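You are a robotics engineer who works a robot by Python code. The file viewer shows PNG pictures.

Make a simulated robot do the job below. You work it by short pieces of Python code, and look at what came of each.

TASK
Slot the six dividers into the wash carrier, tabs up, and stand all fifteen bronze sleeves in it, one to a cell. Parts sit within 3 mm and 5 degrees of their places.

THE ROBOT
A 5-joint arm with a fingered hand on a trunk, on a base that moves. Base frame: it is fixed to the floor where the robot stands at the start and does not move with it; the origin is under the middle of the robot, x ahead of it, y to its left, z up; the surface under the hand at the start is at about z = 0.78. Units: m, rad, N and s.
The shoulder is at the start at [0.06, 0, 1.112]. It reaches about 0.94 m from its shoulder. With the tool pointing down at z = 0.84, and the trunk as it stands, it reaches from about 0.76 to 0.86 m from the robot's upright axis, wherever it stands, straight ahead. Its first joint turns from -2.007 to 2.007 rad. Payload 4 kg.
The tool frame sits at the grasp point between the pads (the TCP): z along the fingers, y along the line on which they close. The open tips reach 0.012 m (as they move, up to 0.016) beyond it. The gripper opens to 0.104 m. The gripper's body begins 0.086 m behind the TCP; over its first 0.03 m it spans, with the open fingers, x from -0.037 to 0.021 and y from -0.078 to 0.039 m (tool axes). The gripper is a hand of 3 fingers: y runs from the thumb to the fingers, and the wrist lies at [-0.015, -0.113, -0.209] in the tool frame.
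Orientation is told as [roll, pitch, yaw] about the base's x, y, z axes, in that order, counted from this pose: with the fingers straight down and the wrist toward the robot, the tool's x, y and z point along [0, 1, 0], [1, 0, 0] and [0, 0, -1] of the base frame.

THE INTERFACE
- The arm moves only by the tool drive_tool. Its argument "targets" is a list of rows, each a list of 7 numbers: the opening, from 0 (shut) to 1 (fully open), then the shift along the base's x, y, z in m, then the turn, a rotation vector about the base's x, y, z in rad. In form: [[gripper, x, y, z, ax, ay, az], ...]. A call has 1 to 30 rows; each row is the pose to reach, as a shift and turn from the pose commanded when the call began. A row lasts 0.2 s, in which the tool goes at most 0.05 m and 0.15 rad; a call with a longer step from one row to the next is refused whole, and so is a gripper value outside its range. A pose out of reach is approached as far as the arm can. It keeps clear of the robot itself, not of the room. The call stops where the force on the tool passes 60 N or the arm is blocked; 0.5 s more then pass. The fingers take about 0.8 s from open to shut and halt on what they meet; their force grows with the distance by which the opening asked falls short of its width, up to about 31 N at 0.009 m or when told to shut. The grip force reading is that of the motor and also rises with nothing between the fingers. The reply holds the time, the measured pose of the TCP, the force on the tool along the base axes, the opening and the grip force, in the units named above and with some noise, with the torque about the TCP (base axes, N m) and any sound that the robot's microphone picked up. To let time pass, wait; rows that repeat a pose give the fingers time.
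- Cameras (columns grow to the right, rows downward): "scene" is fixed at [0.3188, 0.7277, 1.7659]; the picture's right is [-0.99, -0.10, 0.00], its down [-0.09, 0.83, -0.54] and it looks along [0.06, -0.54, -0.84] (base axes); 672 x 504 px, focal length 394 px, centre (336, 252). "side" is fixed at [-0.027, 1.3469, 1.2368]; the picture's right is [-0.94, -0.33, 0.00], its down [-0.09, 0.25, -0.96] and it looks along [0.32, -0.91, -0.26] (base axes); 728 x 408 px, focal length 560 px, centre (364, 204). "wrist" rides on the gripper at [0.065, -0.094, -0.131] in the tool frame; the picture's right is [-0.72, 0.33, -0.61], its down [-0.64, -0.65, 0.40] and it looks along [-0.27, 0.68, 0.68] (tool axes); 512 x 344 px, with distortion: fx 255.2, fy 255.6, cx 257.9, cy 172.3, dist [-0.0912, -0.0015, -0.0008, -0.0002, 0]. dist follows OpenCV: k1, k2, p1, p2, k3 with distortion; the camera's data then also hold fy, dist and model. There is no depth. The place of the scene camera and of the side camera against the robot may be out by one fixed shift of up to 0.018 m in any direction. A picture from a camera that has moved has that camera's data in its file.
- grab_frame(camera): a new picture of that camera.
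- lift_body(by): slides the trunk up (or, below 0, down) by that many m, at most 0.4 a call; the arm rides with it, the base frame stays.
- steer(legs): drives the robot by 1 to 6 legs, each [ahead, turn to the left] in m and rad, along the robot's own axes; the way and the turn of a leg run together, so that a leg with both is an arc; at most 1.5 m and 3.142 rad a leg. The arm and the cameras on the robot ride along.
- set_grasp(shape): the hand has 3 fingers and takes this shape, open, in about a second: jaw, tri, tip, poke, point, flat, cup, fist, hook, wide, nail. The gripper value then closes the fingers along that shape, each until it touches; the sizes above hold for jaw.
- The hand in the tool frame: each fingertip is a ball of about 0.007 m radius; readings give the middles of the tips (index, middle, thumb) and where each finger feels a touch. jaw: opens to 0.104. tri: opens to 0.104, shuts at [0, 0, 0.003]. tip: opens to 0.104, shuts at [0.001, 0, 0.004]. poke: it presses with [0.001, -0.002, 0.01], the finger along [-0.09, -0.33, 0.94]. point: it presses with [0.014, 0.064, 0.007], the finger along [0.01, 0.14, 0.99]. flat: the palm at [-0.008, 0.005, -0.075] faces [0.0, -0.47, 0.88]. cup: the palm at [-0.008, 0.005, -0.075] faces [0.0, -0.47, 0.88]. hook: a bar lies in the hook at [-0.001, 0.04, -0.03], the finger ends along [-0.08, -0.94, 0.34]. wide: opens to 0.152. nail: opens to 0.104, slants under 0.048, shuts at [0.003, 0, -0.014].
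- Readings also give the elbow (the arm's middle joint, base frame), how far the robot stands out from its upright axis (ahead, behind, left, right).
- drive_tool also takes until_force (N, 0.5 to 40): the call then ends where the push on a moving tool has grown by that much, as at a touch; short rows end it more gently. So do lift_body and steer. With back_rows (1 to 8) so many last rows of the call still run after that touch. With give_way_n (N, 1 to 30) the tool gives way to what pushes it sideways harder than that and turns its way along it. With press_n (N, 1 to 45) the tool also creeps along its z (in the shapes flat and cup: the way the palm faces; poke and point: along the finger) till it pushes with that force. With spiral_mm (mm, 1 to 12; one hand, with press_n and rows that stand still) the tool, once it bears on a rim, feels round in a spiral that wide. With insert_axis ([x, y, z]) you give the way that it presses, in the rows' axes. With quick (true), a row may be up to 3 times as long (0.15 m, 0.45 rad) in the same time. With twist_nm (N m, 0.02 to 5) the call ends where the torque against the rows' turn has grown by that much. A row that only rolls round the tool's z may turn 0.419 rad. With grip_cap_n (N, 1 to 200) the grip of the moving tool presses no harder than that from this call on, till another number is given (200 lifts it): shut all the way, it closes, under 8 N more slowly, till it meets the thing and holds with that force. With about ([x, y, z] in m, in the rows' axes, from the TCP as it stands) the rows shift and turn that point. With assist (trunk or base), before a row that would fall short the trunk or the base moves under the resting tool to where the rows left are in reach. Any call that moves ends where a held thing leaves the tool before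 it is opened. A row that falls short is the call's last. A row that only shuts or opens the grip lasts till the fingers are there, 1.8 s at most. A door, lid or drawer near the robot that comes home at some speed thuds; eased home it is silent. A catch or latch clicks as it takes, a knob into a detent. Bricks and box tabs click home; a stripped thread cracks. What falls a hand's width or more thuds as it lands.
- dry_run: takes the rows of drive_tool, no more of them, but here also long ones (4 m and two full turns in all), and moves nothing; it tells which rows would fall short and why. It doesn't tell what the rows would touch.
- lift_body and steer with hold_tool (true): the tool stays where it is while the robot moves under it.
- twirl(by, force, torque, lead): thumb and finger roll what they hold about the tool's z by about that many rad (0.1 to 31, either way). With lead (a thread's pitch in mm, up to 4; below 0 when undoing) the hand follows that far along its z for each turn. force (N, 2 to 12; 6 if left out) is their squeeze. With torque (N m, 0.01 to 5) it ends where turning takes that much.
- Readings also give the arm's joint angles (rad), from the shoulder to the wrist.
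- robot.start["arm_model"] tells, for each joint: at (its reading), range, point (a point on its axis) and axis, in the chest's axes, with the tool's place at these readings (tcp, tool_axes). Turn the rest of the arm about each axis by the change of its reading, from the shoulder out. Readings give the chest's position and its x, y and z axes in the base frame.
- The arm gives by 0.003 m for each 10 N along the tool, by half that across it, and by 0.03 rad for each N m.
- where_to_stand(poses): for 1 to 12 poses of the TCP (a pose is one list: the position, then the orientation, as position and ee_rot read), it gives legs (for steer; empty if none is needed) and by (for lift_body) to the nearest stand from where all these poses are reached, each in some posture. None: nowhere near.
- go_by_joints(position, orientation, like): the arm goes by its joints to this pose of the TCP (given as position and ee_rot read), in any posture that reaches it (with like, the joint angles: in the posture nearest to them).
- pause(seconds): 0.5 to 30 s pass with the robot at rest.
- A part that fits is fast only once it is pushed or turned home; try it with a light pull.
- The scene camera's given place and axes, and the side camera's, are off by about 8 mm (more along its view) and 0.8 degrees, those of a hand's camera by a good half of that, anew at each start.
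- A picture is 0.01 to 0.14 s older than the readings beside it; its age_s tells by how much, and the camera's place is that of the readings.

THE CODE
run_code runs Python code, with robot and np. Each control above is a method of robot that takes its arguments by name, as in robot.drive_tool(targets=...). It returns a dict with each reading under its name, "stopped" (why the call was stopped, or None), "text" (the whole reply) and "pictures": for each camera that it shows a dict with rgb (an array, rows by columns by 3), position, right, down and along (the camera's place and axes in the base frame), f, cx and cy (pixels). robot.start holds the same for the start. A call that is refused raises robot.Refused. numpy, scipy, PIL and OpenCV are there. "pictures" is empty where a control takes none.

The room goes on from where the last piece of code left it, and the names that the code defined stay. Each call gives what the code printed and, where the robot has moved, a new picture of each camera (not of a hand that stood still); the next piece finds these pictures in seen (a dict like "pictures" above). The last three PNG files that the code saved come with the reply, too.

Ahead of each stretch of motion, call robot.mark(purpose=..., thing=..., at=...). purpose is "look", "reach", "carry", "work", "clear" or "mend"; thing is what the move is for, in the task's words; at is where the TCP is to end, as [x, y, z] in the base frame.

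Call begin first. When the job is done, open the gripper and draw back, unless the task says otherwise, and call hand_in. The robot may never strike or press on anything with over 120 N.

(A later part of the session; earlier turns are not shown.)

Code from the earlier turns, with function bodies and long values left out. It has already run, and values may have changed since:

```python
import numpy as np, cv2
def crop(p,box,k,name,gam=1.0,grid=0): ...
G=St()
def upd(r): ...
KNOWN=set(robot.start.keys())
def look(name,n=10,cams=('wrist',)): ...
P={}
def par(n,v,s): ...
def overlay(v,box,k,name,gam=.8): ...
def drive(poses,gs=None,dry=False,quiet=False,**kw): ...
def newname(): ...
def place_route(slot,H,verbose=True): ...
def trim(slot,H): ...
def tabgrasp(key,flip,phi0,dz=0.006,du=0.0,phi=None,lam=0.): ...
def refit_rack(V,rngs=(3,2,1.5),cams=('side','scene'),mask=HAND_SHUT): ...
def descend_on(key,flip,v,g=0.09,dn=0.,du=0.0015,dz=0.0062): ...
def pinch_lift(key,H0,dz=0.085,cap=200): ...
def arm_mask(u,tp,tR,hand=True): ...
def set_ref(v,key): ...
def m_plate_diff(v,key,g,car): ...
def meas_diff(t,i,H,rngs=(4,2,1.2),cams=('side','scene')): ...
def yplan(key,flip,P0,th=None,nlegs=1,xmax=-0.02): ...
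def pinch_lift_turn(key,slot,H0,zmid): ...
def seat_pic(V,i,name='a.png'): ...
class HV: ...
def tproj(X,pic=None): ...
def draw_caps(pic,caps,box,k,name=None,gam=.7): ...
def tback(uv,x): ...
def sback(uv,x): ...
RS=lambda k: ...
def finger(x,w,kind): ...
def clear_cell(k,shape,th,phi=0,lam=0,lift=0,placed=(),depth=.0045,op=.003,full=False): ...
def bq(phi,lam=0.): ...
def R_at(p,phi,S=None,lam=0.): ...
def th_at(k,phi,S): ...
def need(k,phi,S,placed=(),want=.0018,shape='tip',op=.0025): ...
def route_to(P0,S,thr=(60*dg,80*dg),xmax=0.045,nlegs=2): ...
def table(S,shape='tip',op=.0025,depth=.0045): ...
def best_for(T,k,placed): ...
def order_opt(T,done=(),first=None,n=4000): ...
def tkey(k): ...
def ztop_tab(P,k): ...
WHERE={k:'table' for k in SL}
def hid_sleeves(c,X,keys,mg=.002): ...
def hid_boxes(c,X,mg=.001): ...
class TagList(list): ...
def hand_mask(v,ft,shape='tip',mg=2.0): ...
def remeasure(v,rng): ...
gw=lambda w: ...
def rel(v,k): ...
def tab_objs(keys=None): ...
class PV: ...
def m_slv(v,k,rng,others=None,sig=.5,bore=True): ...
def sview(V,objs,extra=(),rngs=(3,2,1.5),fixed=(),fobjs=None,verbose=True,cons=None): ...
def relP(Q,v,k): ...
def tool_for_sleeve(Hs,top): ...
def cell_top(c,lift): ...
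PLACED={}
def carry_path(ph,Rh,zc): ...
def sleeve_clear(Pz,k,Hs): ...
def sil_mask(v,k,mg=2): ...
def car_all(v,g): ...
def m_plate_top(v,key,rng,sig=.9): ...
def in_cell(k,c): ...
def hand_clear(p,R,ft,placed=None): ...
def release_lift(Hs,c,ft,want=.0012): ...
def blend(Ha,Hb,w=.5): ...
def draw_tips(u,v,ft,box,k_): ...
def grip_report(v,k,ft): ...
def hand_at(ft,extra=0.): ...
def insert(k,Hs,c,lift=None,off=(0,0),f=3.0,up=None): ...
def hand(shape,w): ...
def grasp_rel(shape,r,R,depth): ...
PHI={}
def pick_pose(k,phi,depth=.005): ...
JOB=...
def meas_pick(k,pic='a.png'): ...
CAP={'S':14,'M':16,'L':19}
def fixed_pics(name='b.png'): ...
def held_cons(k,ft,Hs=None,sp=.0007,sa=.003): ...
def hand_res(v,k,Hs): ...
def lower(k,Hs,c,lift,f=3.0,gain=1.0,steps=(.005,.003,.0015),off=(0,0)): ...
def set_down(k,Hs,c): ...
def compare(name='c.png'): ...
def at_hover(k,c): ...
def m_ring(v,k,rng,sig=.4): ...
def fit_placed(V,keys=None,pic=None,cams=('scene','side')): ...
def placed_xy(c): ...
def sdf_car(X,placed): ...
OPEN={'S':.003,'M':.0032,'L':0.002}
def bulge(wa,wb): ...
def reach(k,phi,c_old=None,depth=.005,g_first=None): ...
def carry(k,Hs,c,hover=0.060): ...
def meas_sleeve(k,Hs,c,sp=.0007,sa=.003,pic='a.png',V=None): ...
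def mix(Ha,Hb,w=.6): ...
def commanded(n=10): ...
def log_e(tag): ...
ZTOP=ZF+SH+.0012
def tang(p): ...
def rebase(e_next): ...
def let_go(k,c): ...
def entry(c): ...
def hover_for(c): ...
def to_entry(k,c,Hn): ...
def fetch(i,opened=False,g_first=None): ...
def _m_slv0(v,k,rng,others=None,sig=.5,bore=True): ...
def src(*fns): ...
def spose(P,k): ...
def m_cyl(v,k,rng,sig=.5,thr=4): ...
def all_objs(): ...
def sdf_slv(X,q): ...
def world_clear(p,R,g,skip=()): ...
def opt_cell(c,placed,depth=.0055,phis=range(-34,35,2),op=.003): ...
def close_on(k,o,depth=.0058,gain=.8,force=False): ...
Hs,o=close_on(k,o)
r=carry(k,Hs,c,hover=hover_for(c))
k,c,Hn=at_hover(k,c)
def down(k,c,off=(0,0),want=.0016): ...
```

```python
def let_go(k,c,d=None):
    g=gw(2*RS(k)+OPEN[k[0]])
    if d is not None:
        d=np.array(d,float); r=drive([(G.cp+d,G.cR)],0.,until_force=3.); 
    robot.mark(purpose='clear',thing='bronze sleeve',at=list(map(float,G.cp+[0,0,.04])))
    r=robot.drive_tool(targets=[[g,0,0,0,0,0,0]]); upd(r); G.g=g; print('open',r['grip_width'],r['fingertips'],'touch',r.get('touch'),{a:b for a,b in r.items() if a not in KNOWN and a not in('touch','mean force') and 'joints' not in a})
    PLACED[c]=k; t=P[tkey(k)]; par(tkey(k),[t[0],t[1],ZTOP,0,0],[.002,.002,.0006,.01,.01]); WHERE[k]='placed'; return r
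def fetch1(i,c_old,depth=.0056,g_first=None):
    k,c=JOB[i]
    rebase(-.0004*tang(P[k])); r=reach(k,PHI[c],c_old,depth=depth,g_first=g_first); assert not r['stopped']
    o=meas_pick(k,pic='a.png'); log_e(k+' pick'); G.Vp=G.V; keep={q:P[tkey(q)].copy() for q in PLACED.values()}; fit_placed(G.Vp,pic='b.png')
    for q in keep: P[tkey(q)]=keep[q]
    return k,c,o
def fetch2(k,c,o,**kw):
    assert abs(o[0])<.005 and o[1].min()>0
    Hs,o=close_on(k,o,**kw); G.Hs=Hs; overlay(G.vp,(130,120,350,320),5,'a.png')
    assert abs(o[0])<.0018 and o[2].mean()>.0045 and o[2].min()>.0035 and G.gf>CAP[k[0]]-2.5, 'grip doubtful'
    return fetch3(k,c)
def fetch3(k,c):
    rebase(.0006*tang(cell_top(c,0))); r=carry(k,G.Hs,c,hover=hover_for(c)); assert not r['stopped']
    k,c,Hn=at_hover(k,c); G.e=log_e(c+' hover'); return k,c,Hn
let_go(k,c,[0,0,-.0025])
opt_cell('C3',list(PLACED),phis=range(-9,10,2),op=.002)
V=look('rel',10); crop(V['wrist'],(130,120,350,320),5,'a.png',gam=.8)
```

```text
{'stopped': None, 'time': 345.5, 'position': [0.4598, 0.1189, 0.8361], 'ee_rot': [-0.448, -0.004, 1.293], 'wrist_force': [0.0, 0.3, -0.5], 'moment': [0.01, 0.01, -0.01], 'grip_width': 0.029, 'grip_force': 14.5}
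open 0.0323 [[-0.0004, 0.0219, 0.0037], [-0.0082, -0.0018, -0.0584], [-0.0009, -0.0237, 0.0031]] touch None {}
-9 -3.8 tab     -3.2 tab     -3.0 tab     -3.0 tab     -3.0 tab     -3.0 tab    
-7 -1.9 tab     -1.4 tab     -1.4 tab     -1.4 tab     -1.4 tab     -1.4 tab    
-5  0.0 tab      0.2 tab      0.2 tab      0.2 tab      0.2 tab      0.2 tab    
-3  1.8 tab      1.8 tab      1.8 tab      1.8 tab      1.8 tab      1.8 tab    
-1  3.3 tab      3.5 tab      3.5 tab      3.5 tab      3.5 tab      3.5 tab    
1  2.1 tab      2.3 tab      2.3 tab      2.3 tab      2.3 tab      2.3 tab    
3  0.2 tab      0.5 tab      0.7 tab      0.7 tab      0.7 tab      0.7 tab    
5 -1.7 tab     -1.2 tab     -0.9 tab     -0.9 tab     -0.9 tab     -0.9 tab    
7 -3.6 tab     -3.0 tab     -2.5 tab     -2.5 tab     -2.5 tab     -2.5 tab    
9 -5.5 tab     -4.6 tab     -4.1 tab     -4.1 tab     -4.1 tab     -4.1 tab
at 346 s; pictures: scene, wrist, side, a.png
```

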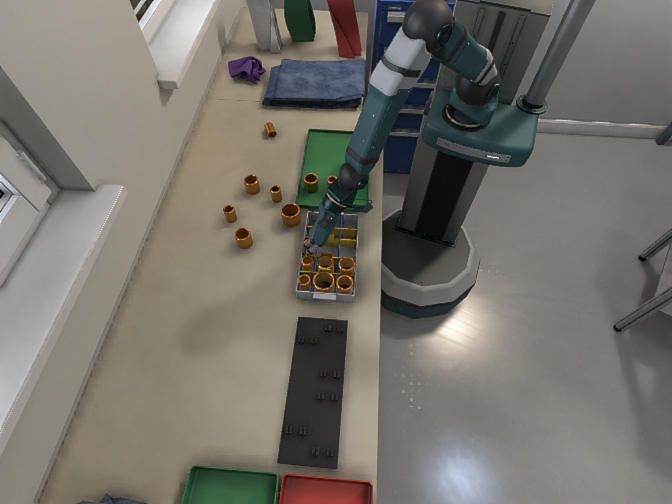

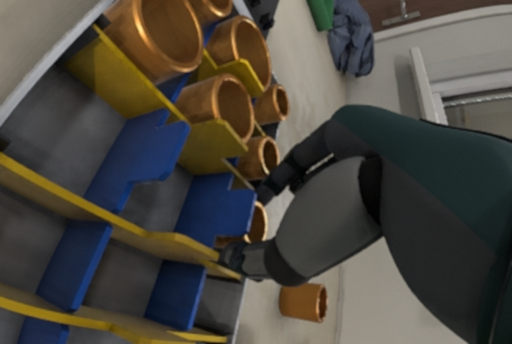

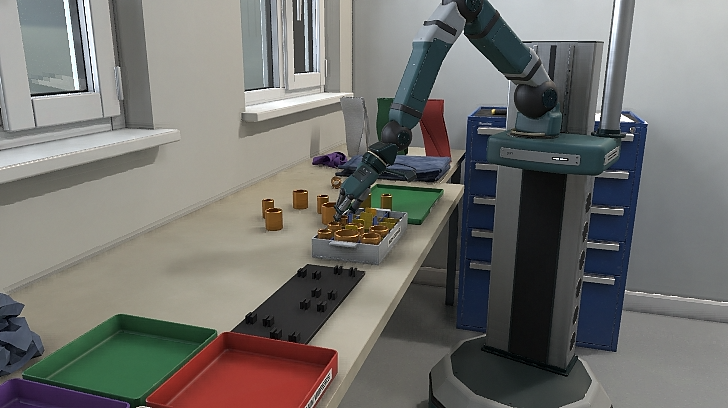

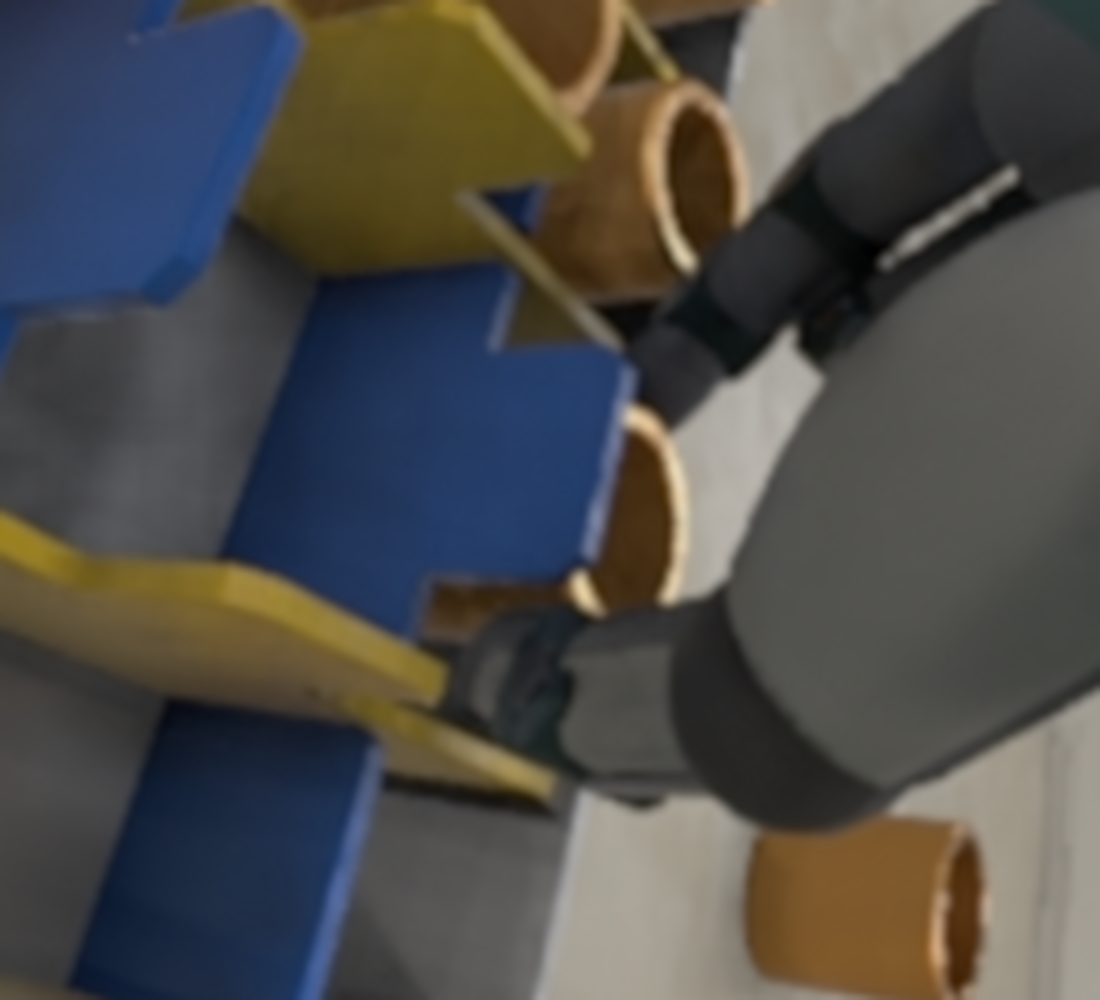

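```python
k,c,o=fetch1(7,'F3')
```

```text
13 rows; clear [(3, 'tab'), (7, 'tab'), (9, 'L2'), (6, 'L2'), (6, 'L2')] elbow 2.05
{'stopped': None, 'time': 349.4, 'position': [0.5387, -0.001, 0.8269], 'ee_rot': [-0.014, 0.002, 0.489], 'wrist_force': [0.0, 0.0, -0.2], 'moment': [0.03, -0.01, -0.03], 'grip_width': 0.0649, 'grip_force': 0.0}
[[0.0, 0.0393, 0.0043], [-0.009, -0.0031, -0.0471], [0.0, -0.0417, 0.0034]] None
{'w114': (104, 0.32)}
view [-0.6 -1.1 -0.8 -2.2  1.  -0.1] eb [0.0002] sleeve [-0.7  0. ] landing [-0.7  0.5 -0.4]
pinch line off axis -0.3 mm; gaps idx 4.5 th 7.0; depth idx 7.5 th 6.3
error vs command (radial, tangential, z) ('L2 pick', np.float64(-0.6), np.float64(0.4), np.float64(-1.0))
{'plscene': (163, 0.31), 'plside': (136, 0.34)}
{'F5:S1': [0.6, 1.7], 'C5:L1': [0.0, 0.3], 'N5:M1': [1.1, 1.4], 'F4:S2': [0.2, -1.9], 'C4:M2': [0.5, -0.1], 'N4:M3': [-0.7, 0.1], 'F3:S4': [0.4, 0.7]}
at 349 s; pictures: scene, wrist, side, a.png, b.png
```

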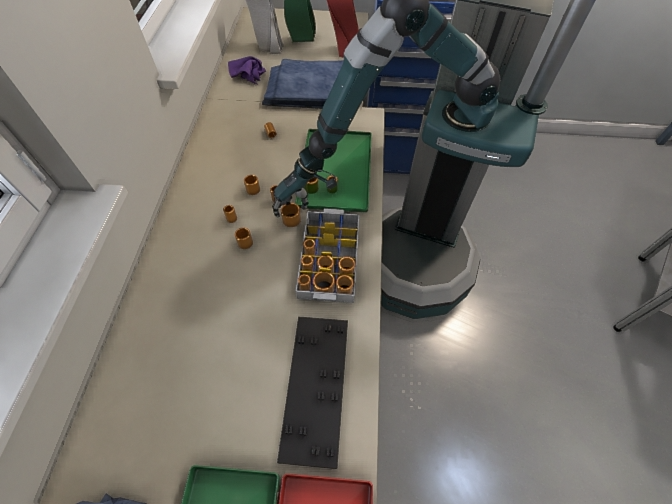

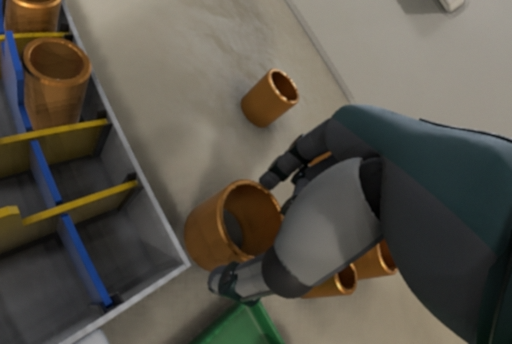

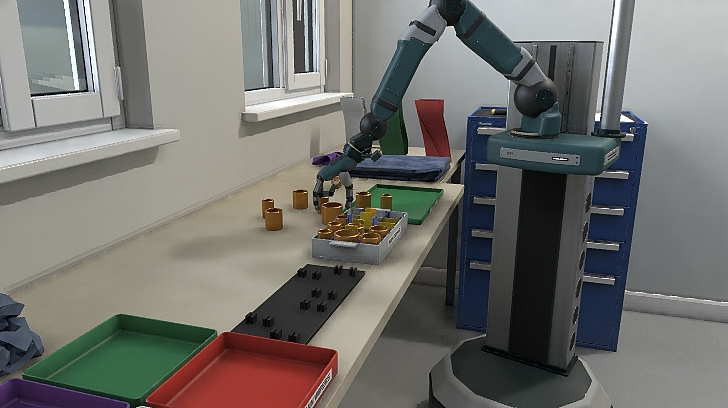

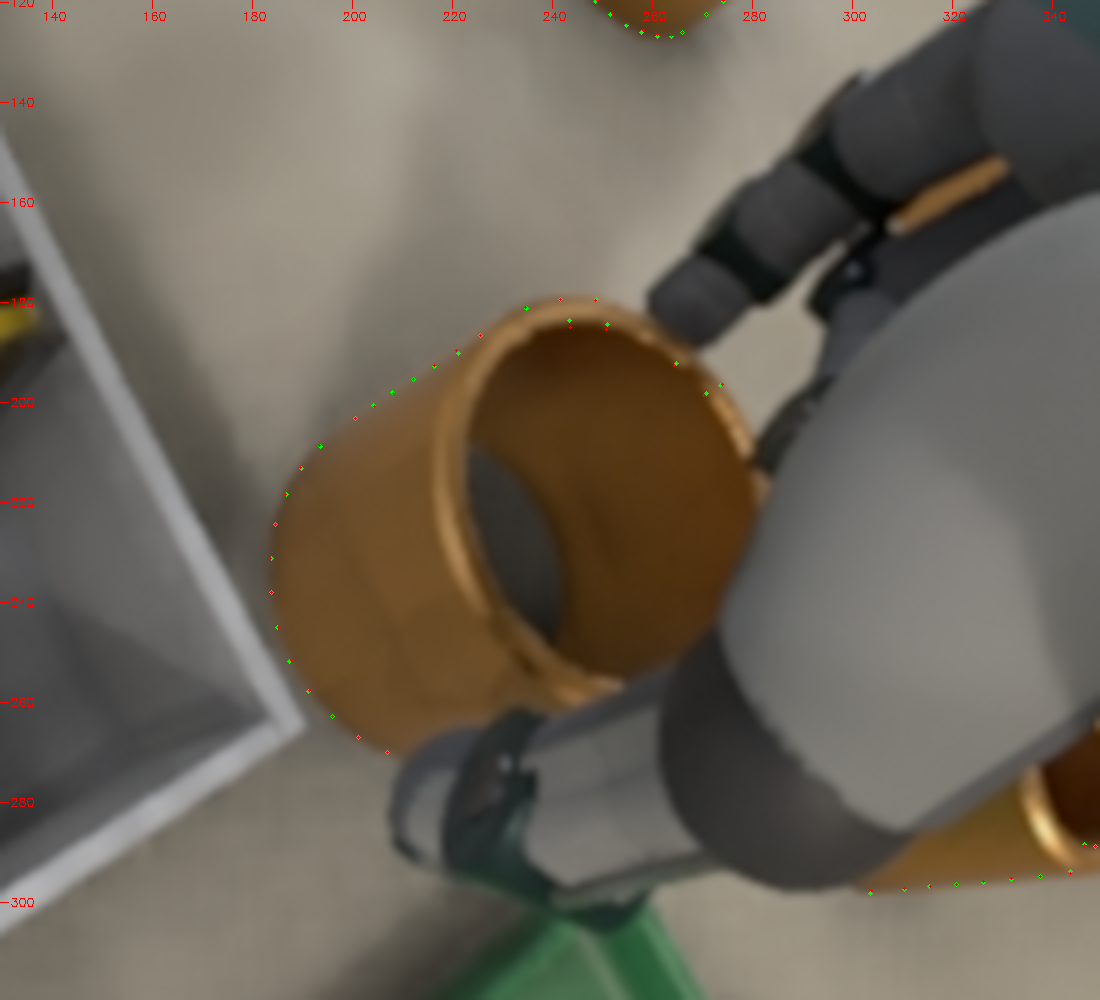

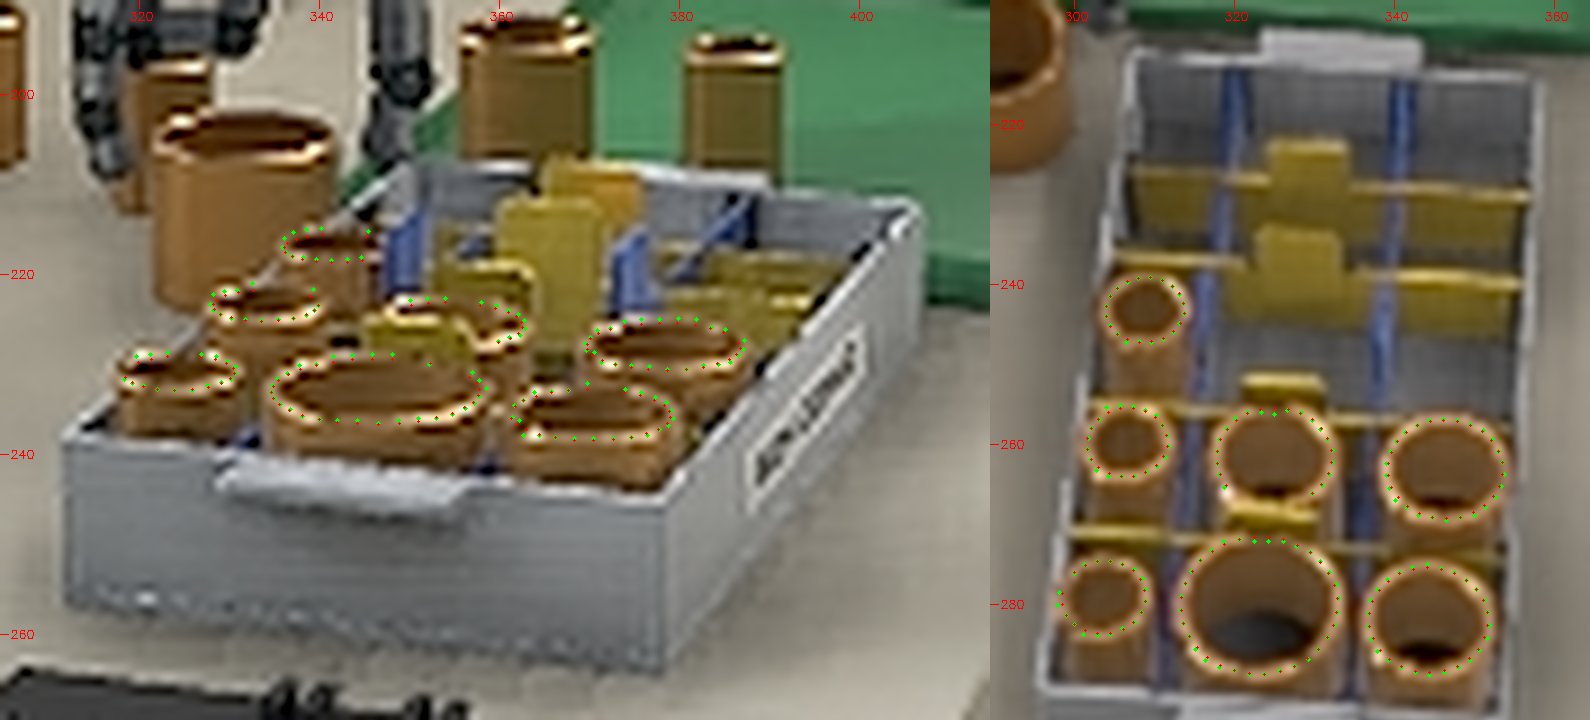

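```python
k,c,Hn=fetch2(k,c,o)
```

```text
correction [1.  0.2 0.5] not needed
None 0.0502 18.9 [1.0, 0.9, -0.1] [[-0.0004, 0.0334, 0.0036], [-0.0104, -0.0035, -0.0528], [0.0008, -0.0326, 0.0035]] [[0.0009, 0.03, 0.0033], None, [-0.001, -0.027, 0.0019]]
view [-0.7 -1.3 -0.4 -2.4  1.   0. ] moved [-0.4  0.  -0.1  0.9  0.6] landing [-0.3  0.1  0.1]
pinch line off axis -0.5 mm; gaps idx -1.3 th -2.2; depth idx 6.5 th 6.3
8 rows, clearance 0.0159 elbow 1.97 2.1
{'stopped': None, 'time': 353.0, 'position': [0.4107, 0.114, 0.907], 'ee_rot': [-0.012, -0.004, 0.803], 'wrist_force': [0.4, -0.4, -3.0], 'moment': [-0.01, -0.03, 0.01], 'grip_width': 0.0497, 'grip_force': 18.6}
[[-0.0004, 0.0334, 0.0036], [-0.0086, -0.0034, -0.0575], [0.0008, -0.0326, 0.0035]] [[0.0017, 0.029, 0.0047], None, [0.0002, -0.0274, 0.0029]]
{'w116': (319, 0.36), 'w116side': (15, 0.28), 'w116scene': (16, 0.38), 'c': (2400, 0.01)}
placed seen {'F5': [1.9, 1.8], 'C5': [0.5, -0.9], 'N5': [1.6, 0.8], 'F4': [1.3, -1.9], 'C4': [1.2, -0.7], 'N4': [-0.5, -0.2]}
view [-1.1  1.2 -0.2 -1.5 -1.  -1.3] in-hand change [-0.1  0.4  0.4]
pinch line off axis -0.5 mm; gaps idx -1.7 th -1.8; depth idx 6.1 th 5.9
L2 in C3: bottom off [-0.4 -1.6] top off [-0.7 -1.8] mm, over floor 73.0, tilt 0.4 deg
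landing [-1.  -2.1  0.4]
outline change px {9: 0.0, 13: -0.5, 17: 0.0, 18: 0.3, 19: 0.1, 20: 0.1, 21: -0.1, 22: -0.7, 23: -0.6, 24: -0.6, 25: -0.2, 26: -0.2, 27: 0.2, 39: 1.8, 40: 0.1}
release (np.float64(0.0), (np.float64(0.0013), 'tab:t2'))
error vs command (radial, tangential, z) ('C3 hover', np.float64(-2.2), np.float64(0.5), np.float64(0.2))
at 353 s; pictures: scene, wrist, side, a.png, b.png, c.png
```

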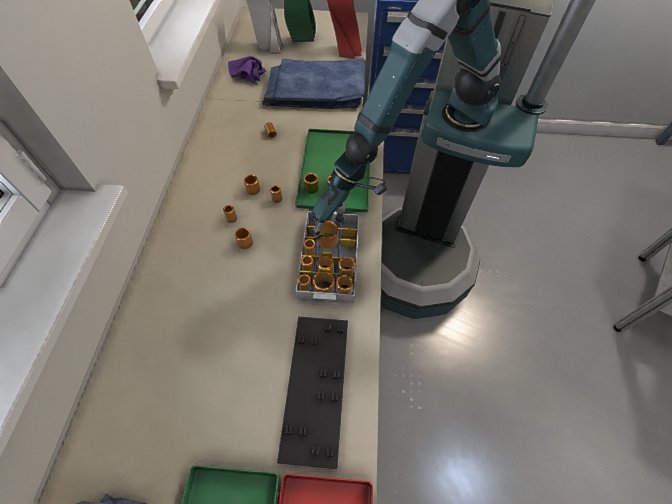

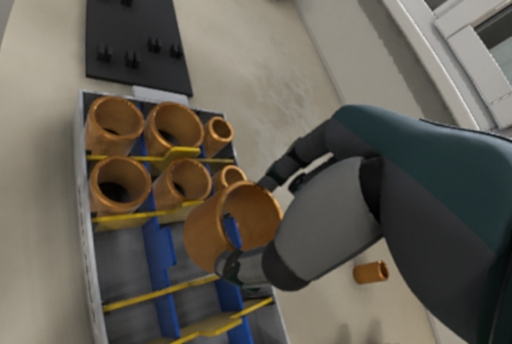

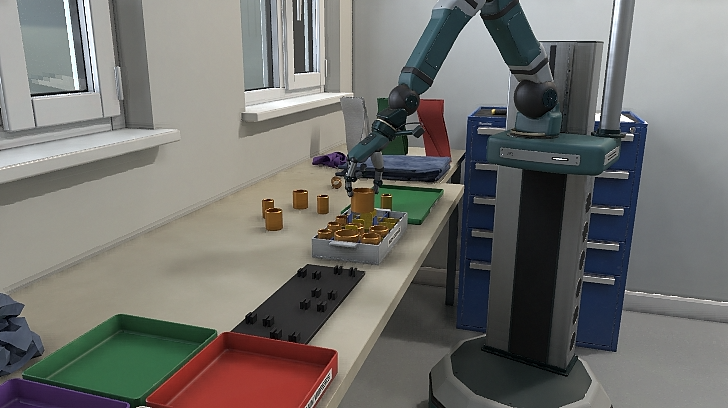

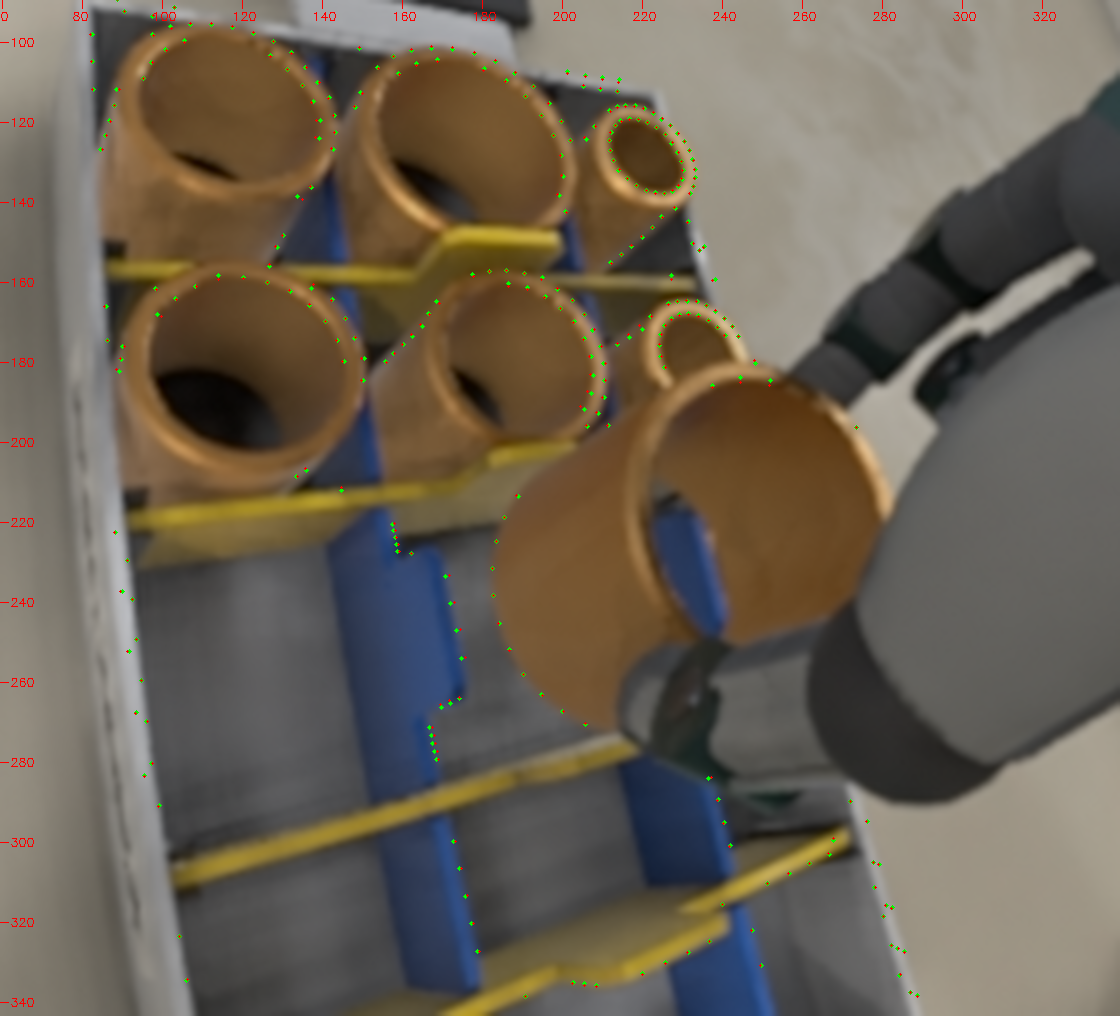

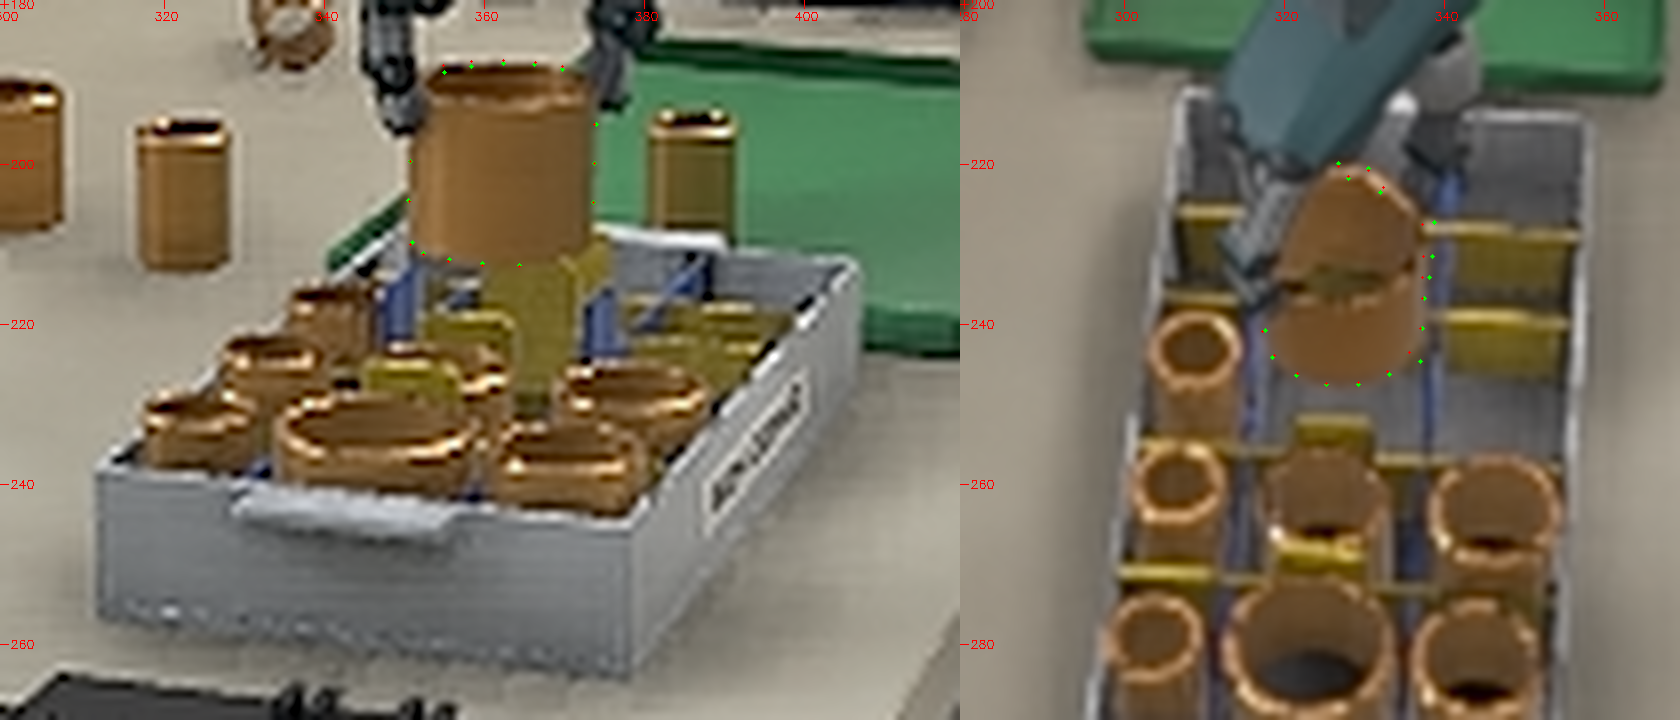

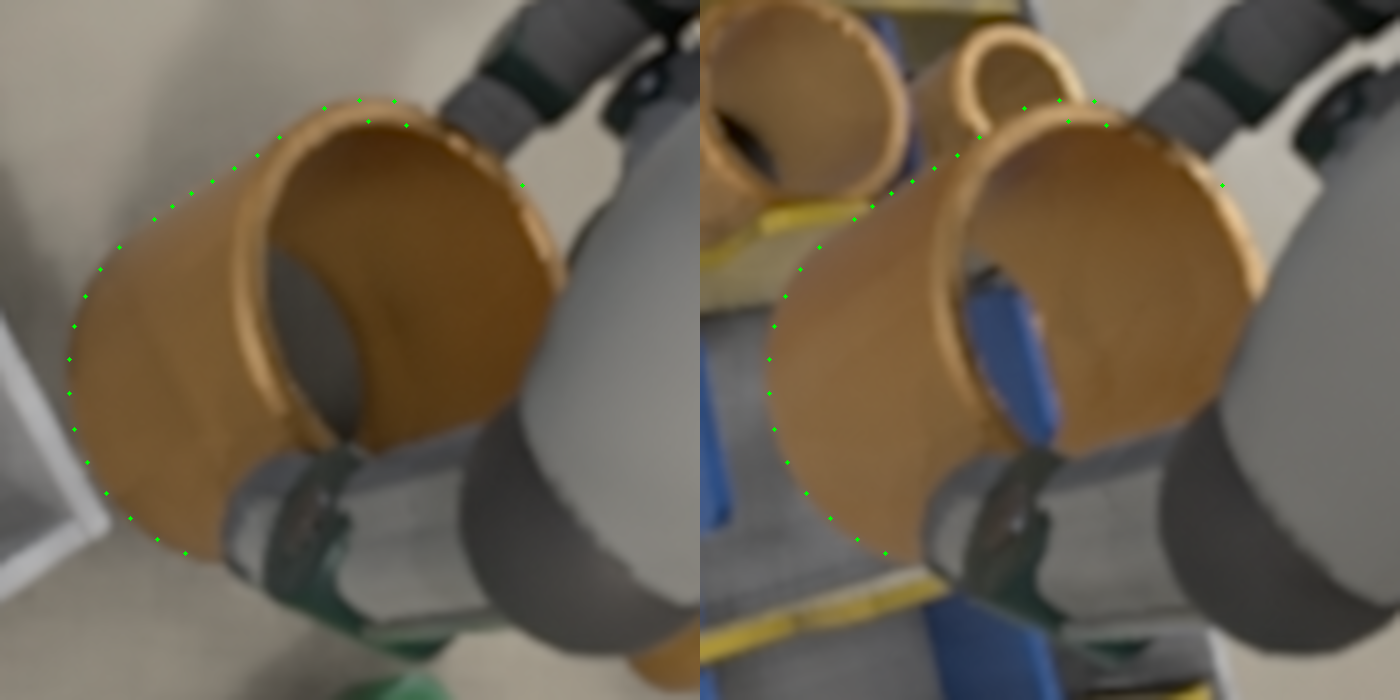

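```python
E=to_entry(k,c,Hn)
```

```text
move [ -0.1   0.9 -11.7] [-0.005  0.006  0.004]
{'stopped': None, 'time': 354.7, 'position': [0.4125, 0.1153, 0.8945], 'ee_rot': [-0.012, 0.005, 0.804], 'wrist_force': [0.1, -0.3, -3.9], 'moment': [0.03, -0.01, -0.02], 'grip_width': 0.0497, 'grip_force': 18.8}
{'w117': (324, 0.33), 'w117side': (16, 0.32), 'w117scene': (13, 0.41), 'c': (2400, 0.01)}
placed seen {'F5': [1.8, 1.6], 'C5': [0.6, -1.0], 'N5': [1.3, 0.9], 'F4': [1.2, -1.9], 'C4': [1.2, -0.7], 'N4': [-0.3, -0.6]}
view [-0.9  2.  -0.1 -0.4  0.4 -0.8] in-hand change [-0.   0.2  0.2]
pinch line off axis -0.5 mm; gaps idx -1.4 th -2.1; depth idx 6.3 th 6.1
L2 in C3: bottom off [-0.9 -0.1] top off [-0.7  0. ] mm, over floor 61.1, tilt 0.4 deg
error vs command (radial, tangential, z) ('C3 entry', np.float64(-1.1), np.float64(1.0), np.float64(-0.2))
at 355 s; pictures: scene, wrist, side, a.png, b.png
```

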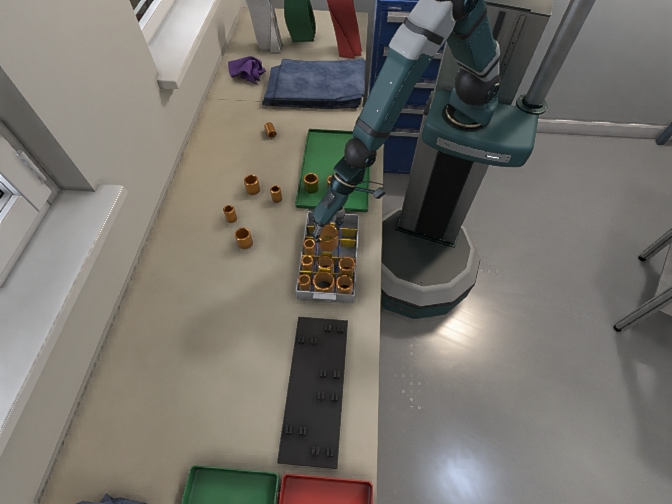

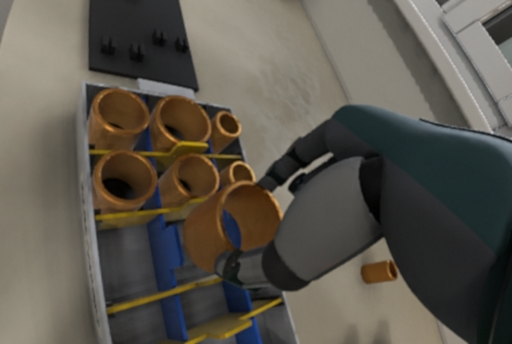

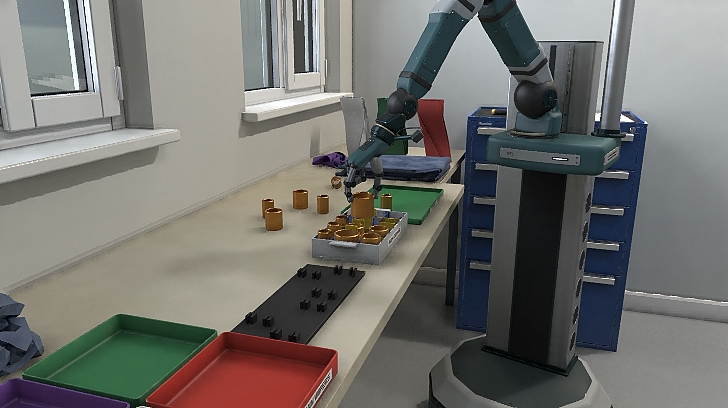

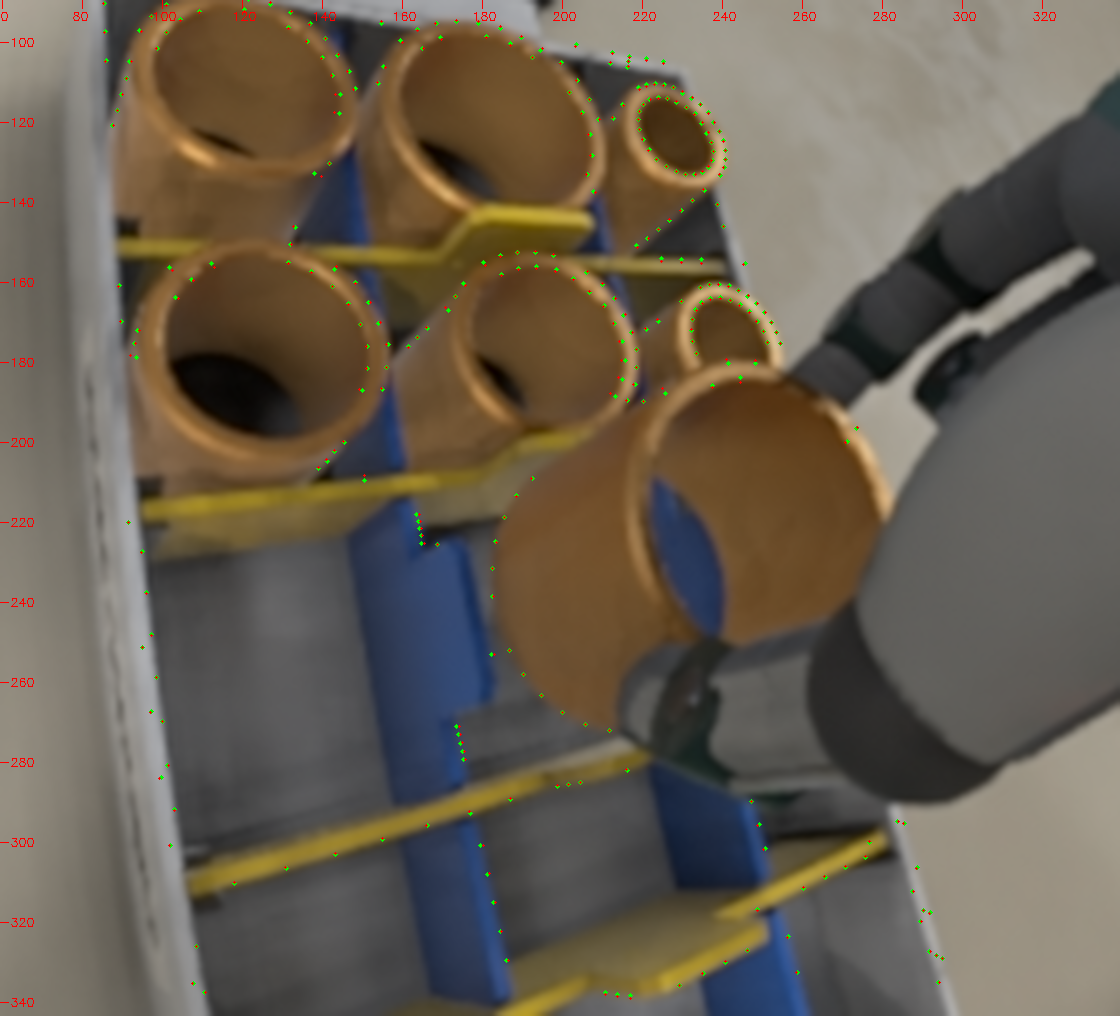

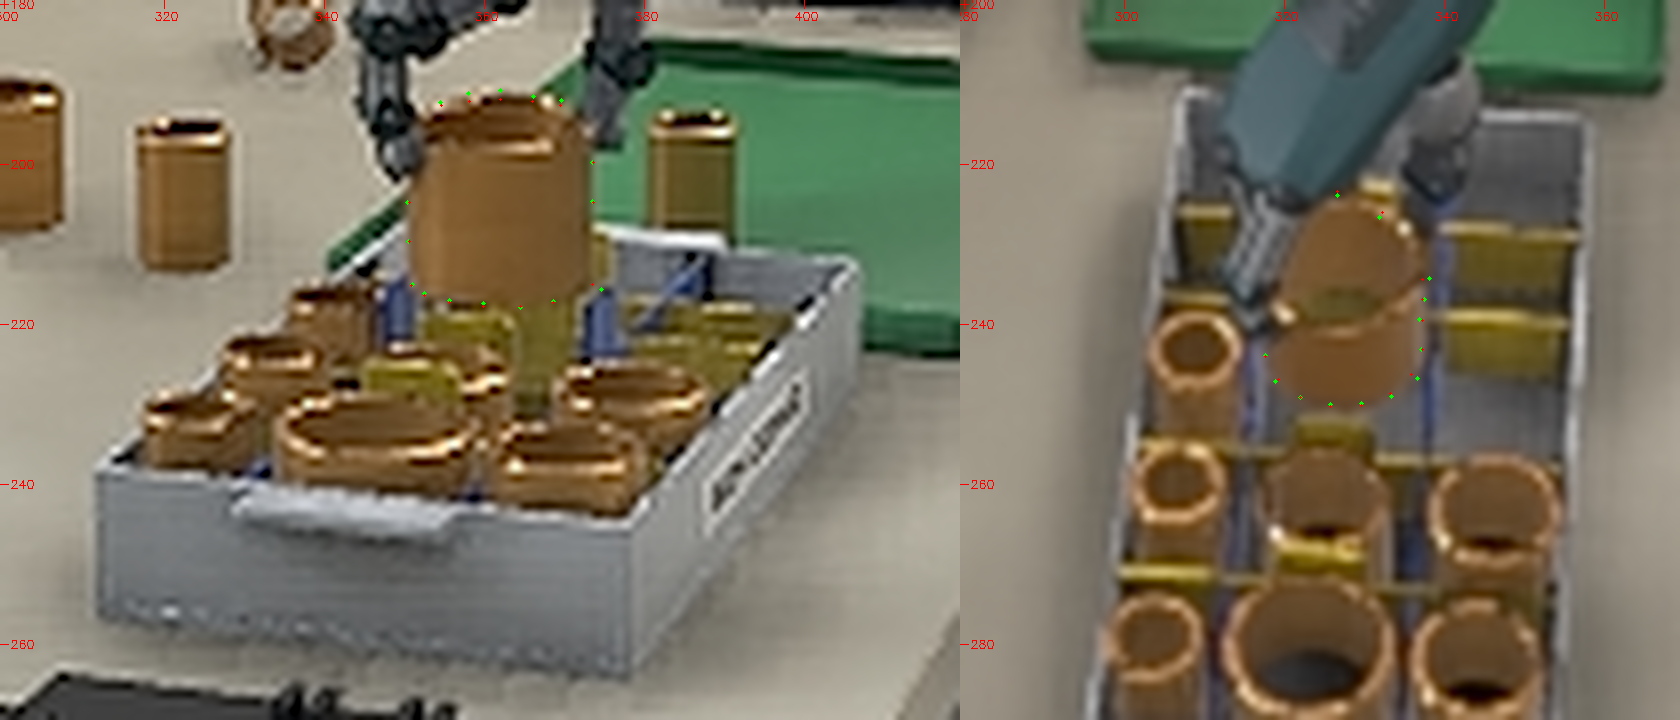

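```python
l,E=down(k,c,want=.0008)
```

```text
release lift 0.0006 (np.float64(0.0012), 'tab:t2')
move [  0.3  -0.2 -60.4] [ 0.003 -0.005  0.003]
{'stopped': 'stopped in row 13: the force on the tool changed by as much as was ask', 'time': 358.1, 'position': [0.412, 0.1143, 0.8341], 'ee_rot': [-0.014, 0.002, 0.807], 'wrist_force': [-0.4, -0.2, -1.8], 'moment': [-0.02, 0.02, 0.05], 'grip_width': 0.0497, 'grip_force': 19.3}
{'w118': (242, 0.42), 'w118side': (5, 0.21), 'w118scene': (5, 0.44), 'c': (2400, 0.01)}
placed seen {'F5': [1.9, 1.6], 'C5': [0.4, -0.8], 'N5': [1.1, 1.2], 'F4': [1.3, -1.5], 'C4': [1.7, -0.4], 'N4': [-0.1, -0.6]}
view [-0.9  1.  -0.5 -0.4  0.4 -0. ] in-hand change [-0.3  0.4 -0.2]
pinch line off axis -0.8 mm; gaps idx -1.9 th -1.6; depth idx 6.5 th 6.2
L2 in C3: bottom off [ 0.5 -1.1] top off [ 0.6 -1. ] mm, over floor 1.8, tilt 0.1 deg
error vs command (radial, tangential, z) ('C3 down', np.float64(-1.5), np.float64(0.1), np.float64(-1.1))
hand clearance (np.float64(0.0025), 'tab:i0') [[0.0004, 0.0288, 0.0044], None, [-0.0001, -0.027, 0.0029]]
at 358 s; pictures: scene, wrist, side, a.png, b.png
```

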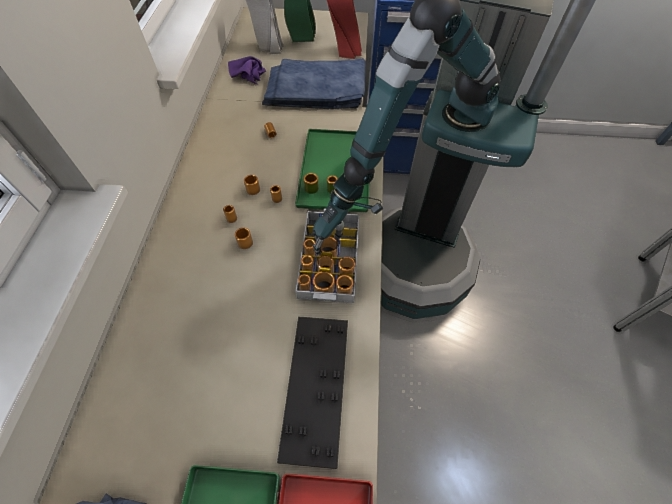

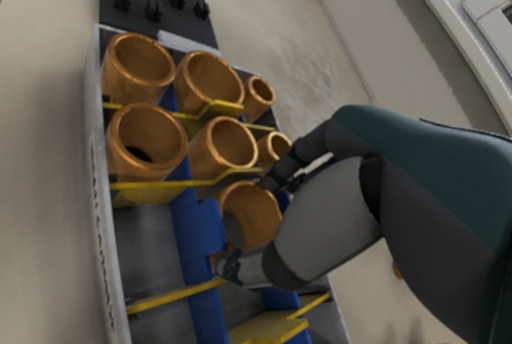

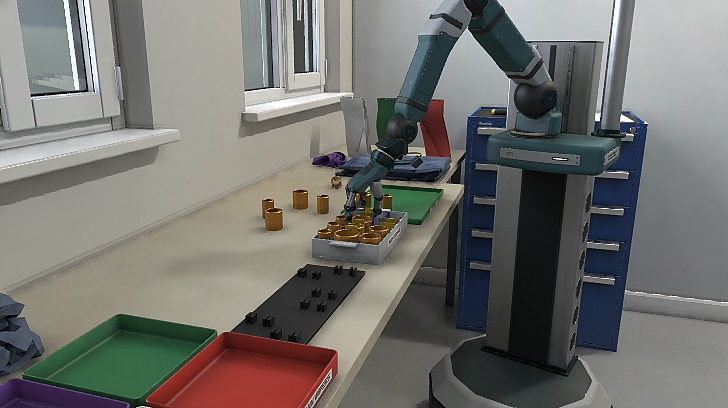

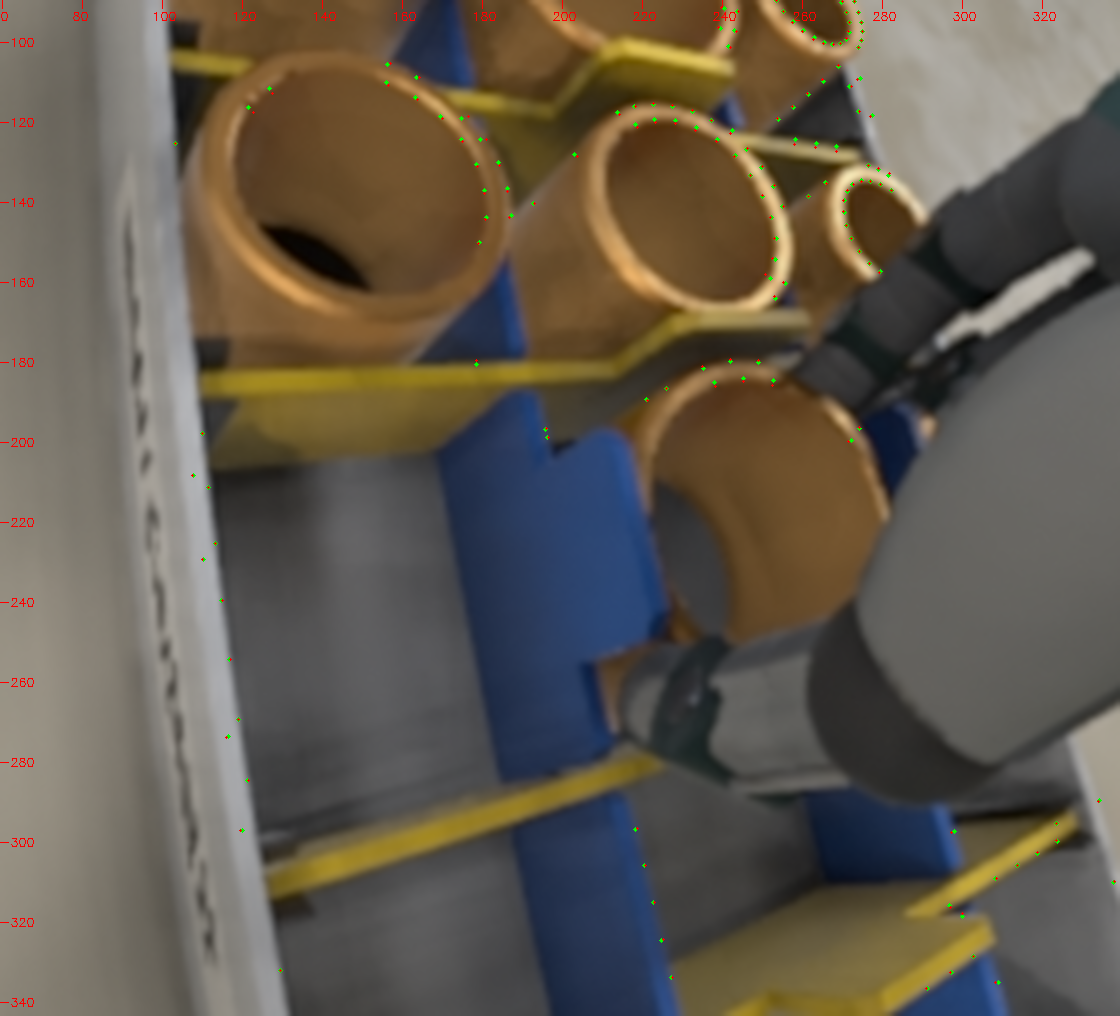

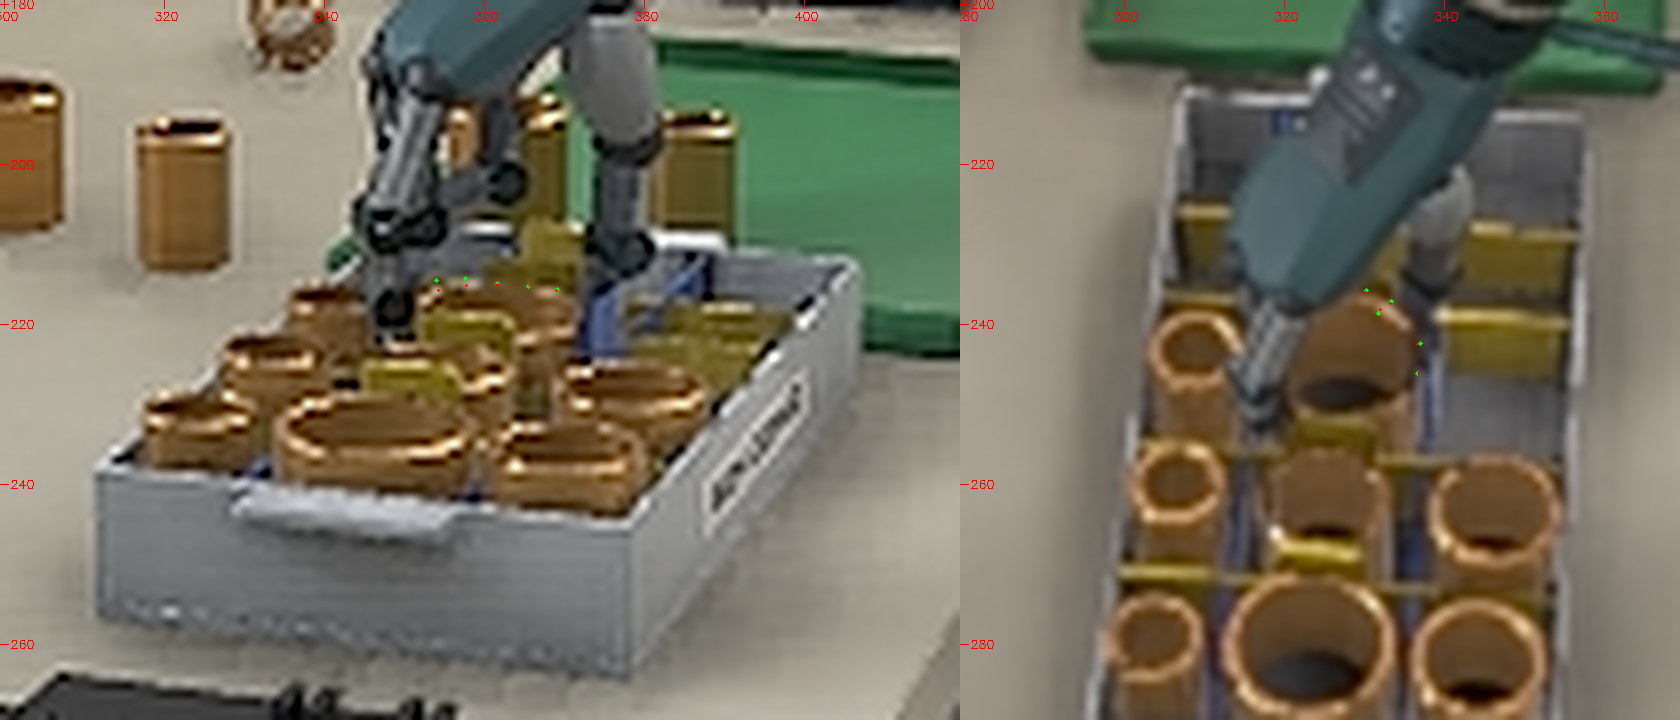

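```python
let_go(k,c)
opt_cell('N3',list(PLACED),phis=range(-20,1,2),op=.0025)
```

```text
open 0.0586 [[-0.0005, 0.0357, 0.0046], [-0.0087, -0.004, -0.0558], [-0.0002, -0.0369, 0.0027]] touch None {}
-20 -2.3 N4      -1.7 N4      -0.4 N4       1.2 N4       1.7 N4       2.8 N4     
-18 -1.5 N4      -1.0 N4       0.2 N4       1.7 N4       2.4 N4       3.4 N4     
-16 -0.6 N4      -0.2 N4       0.9 N4       2.3 N4       3.1 N4       4.0 N4     
-14  0.4 N4       0.8 N4       1.8 N4       3.1 N4       3.9 N4       4.8 N4     
-12  1.4 N4       2.0 N4       2.8 N4       4.0 N4       4.8 N4       5.6 N4     
-10  1.1 rib      2.4 rib      4.0 N4       5.1 N4       5.8 N4       6.6 N4     
-8  0.6 rib      1.9 rib      3.8 rib      5.8 rib      6.8 tab      6.8 tab    
-6  0.2 rib      1.7 rib      3.6 rib      5.5 tab      5.5 tab      5.5 tab    
-4  0.2 rib      1.6 rib      3.5 wall     4.2 tab      4.2 tab      4.2 tab    
-2  0.1 wall     1.2 wall     2.8 wall     2.9 tab      2.9 tab      2.9 tab    
0 -0.7 wall     0.5 wall     1.5 tab      1.5 tab      1.5 tab      1.5 tab
at 359 s; pictures: scene, wrist, side
```

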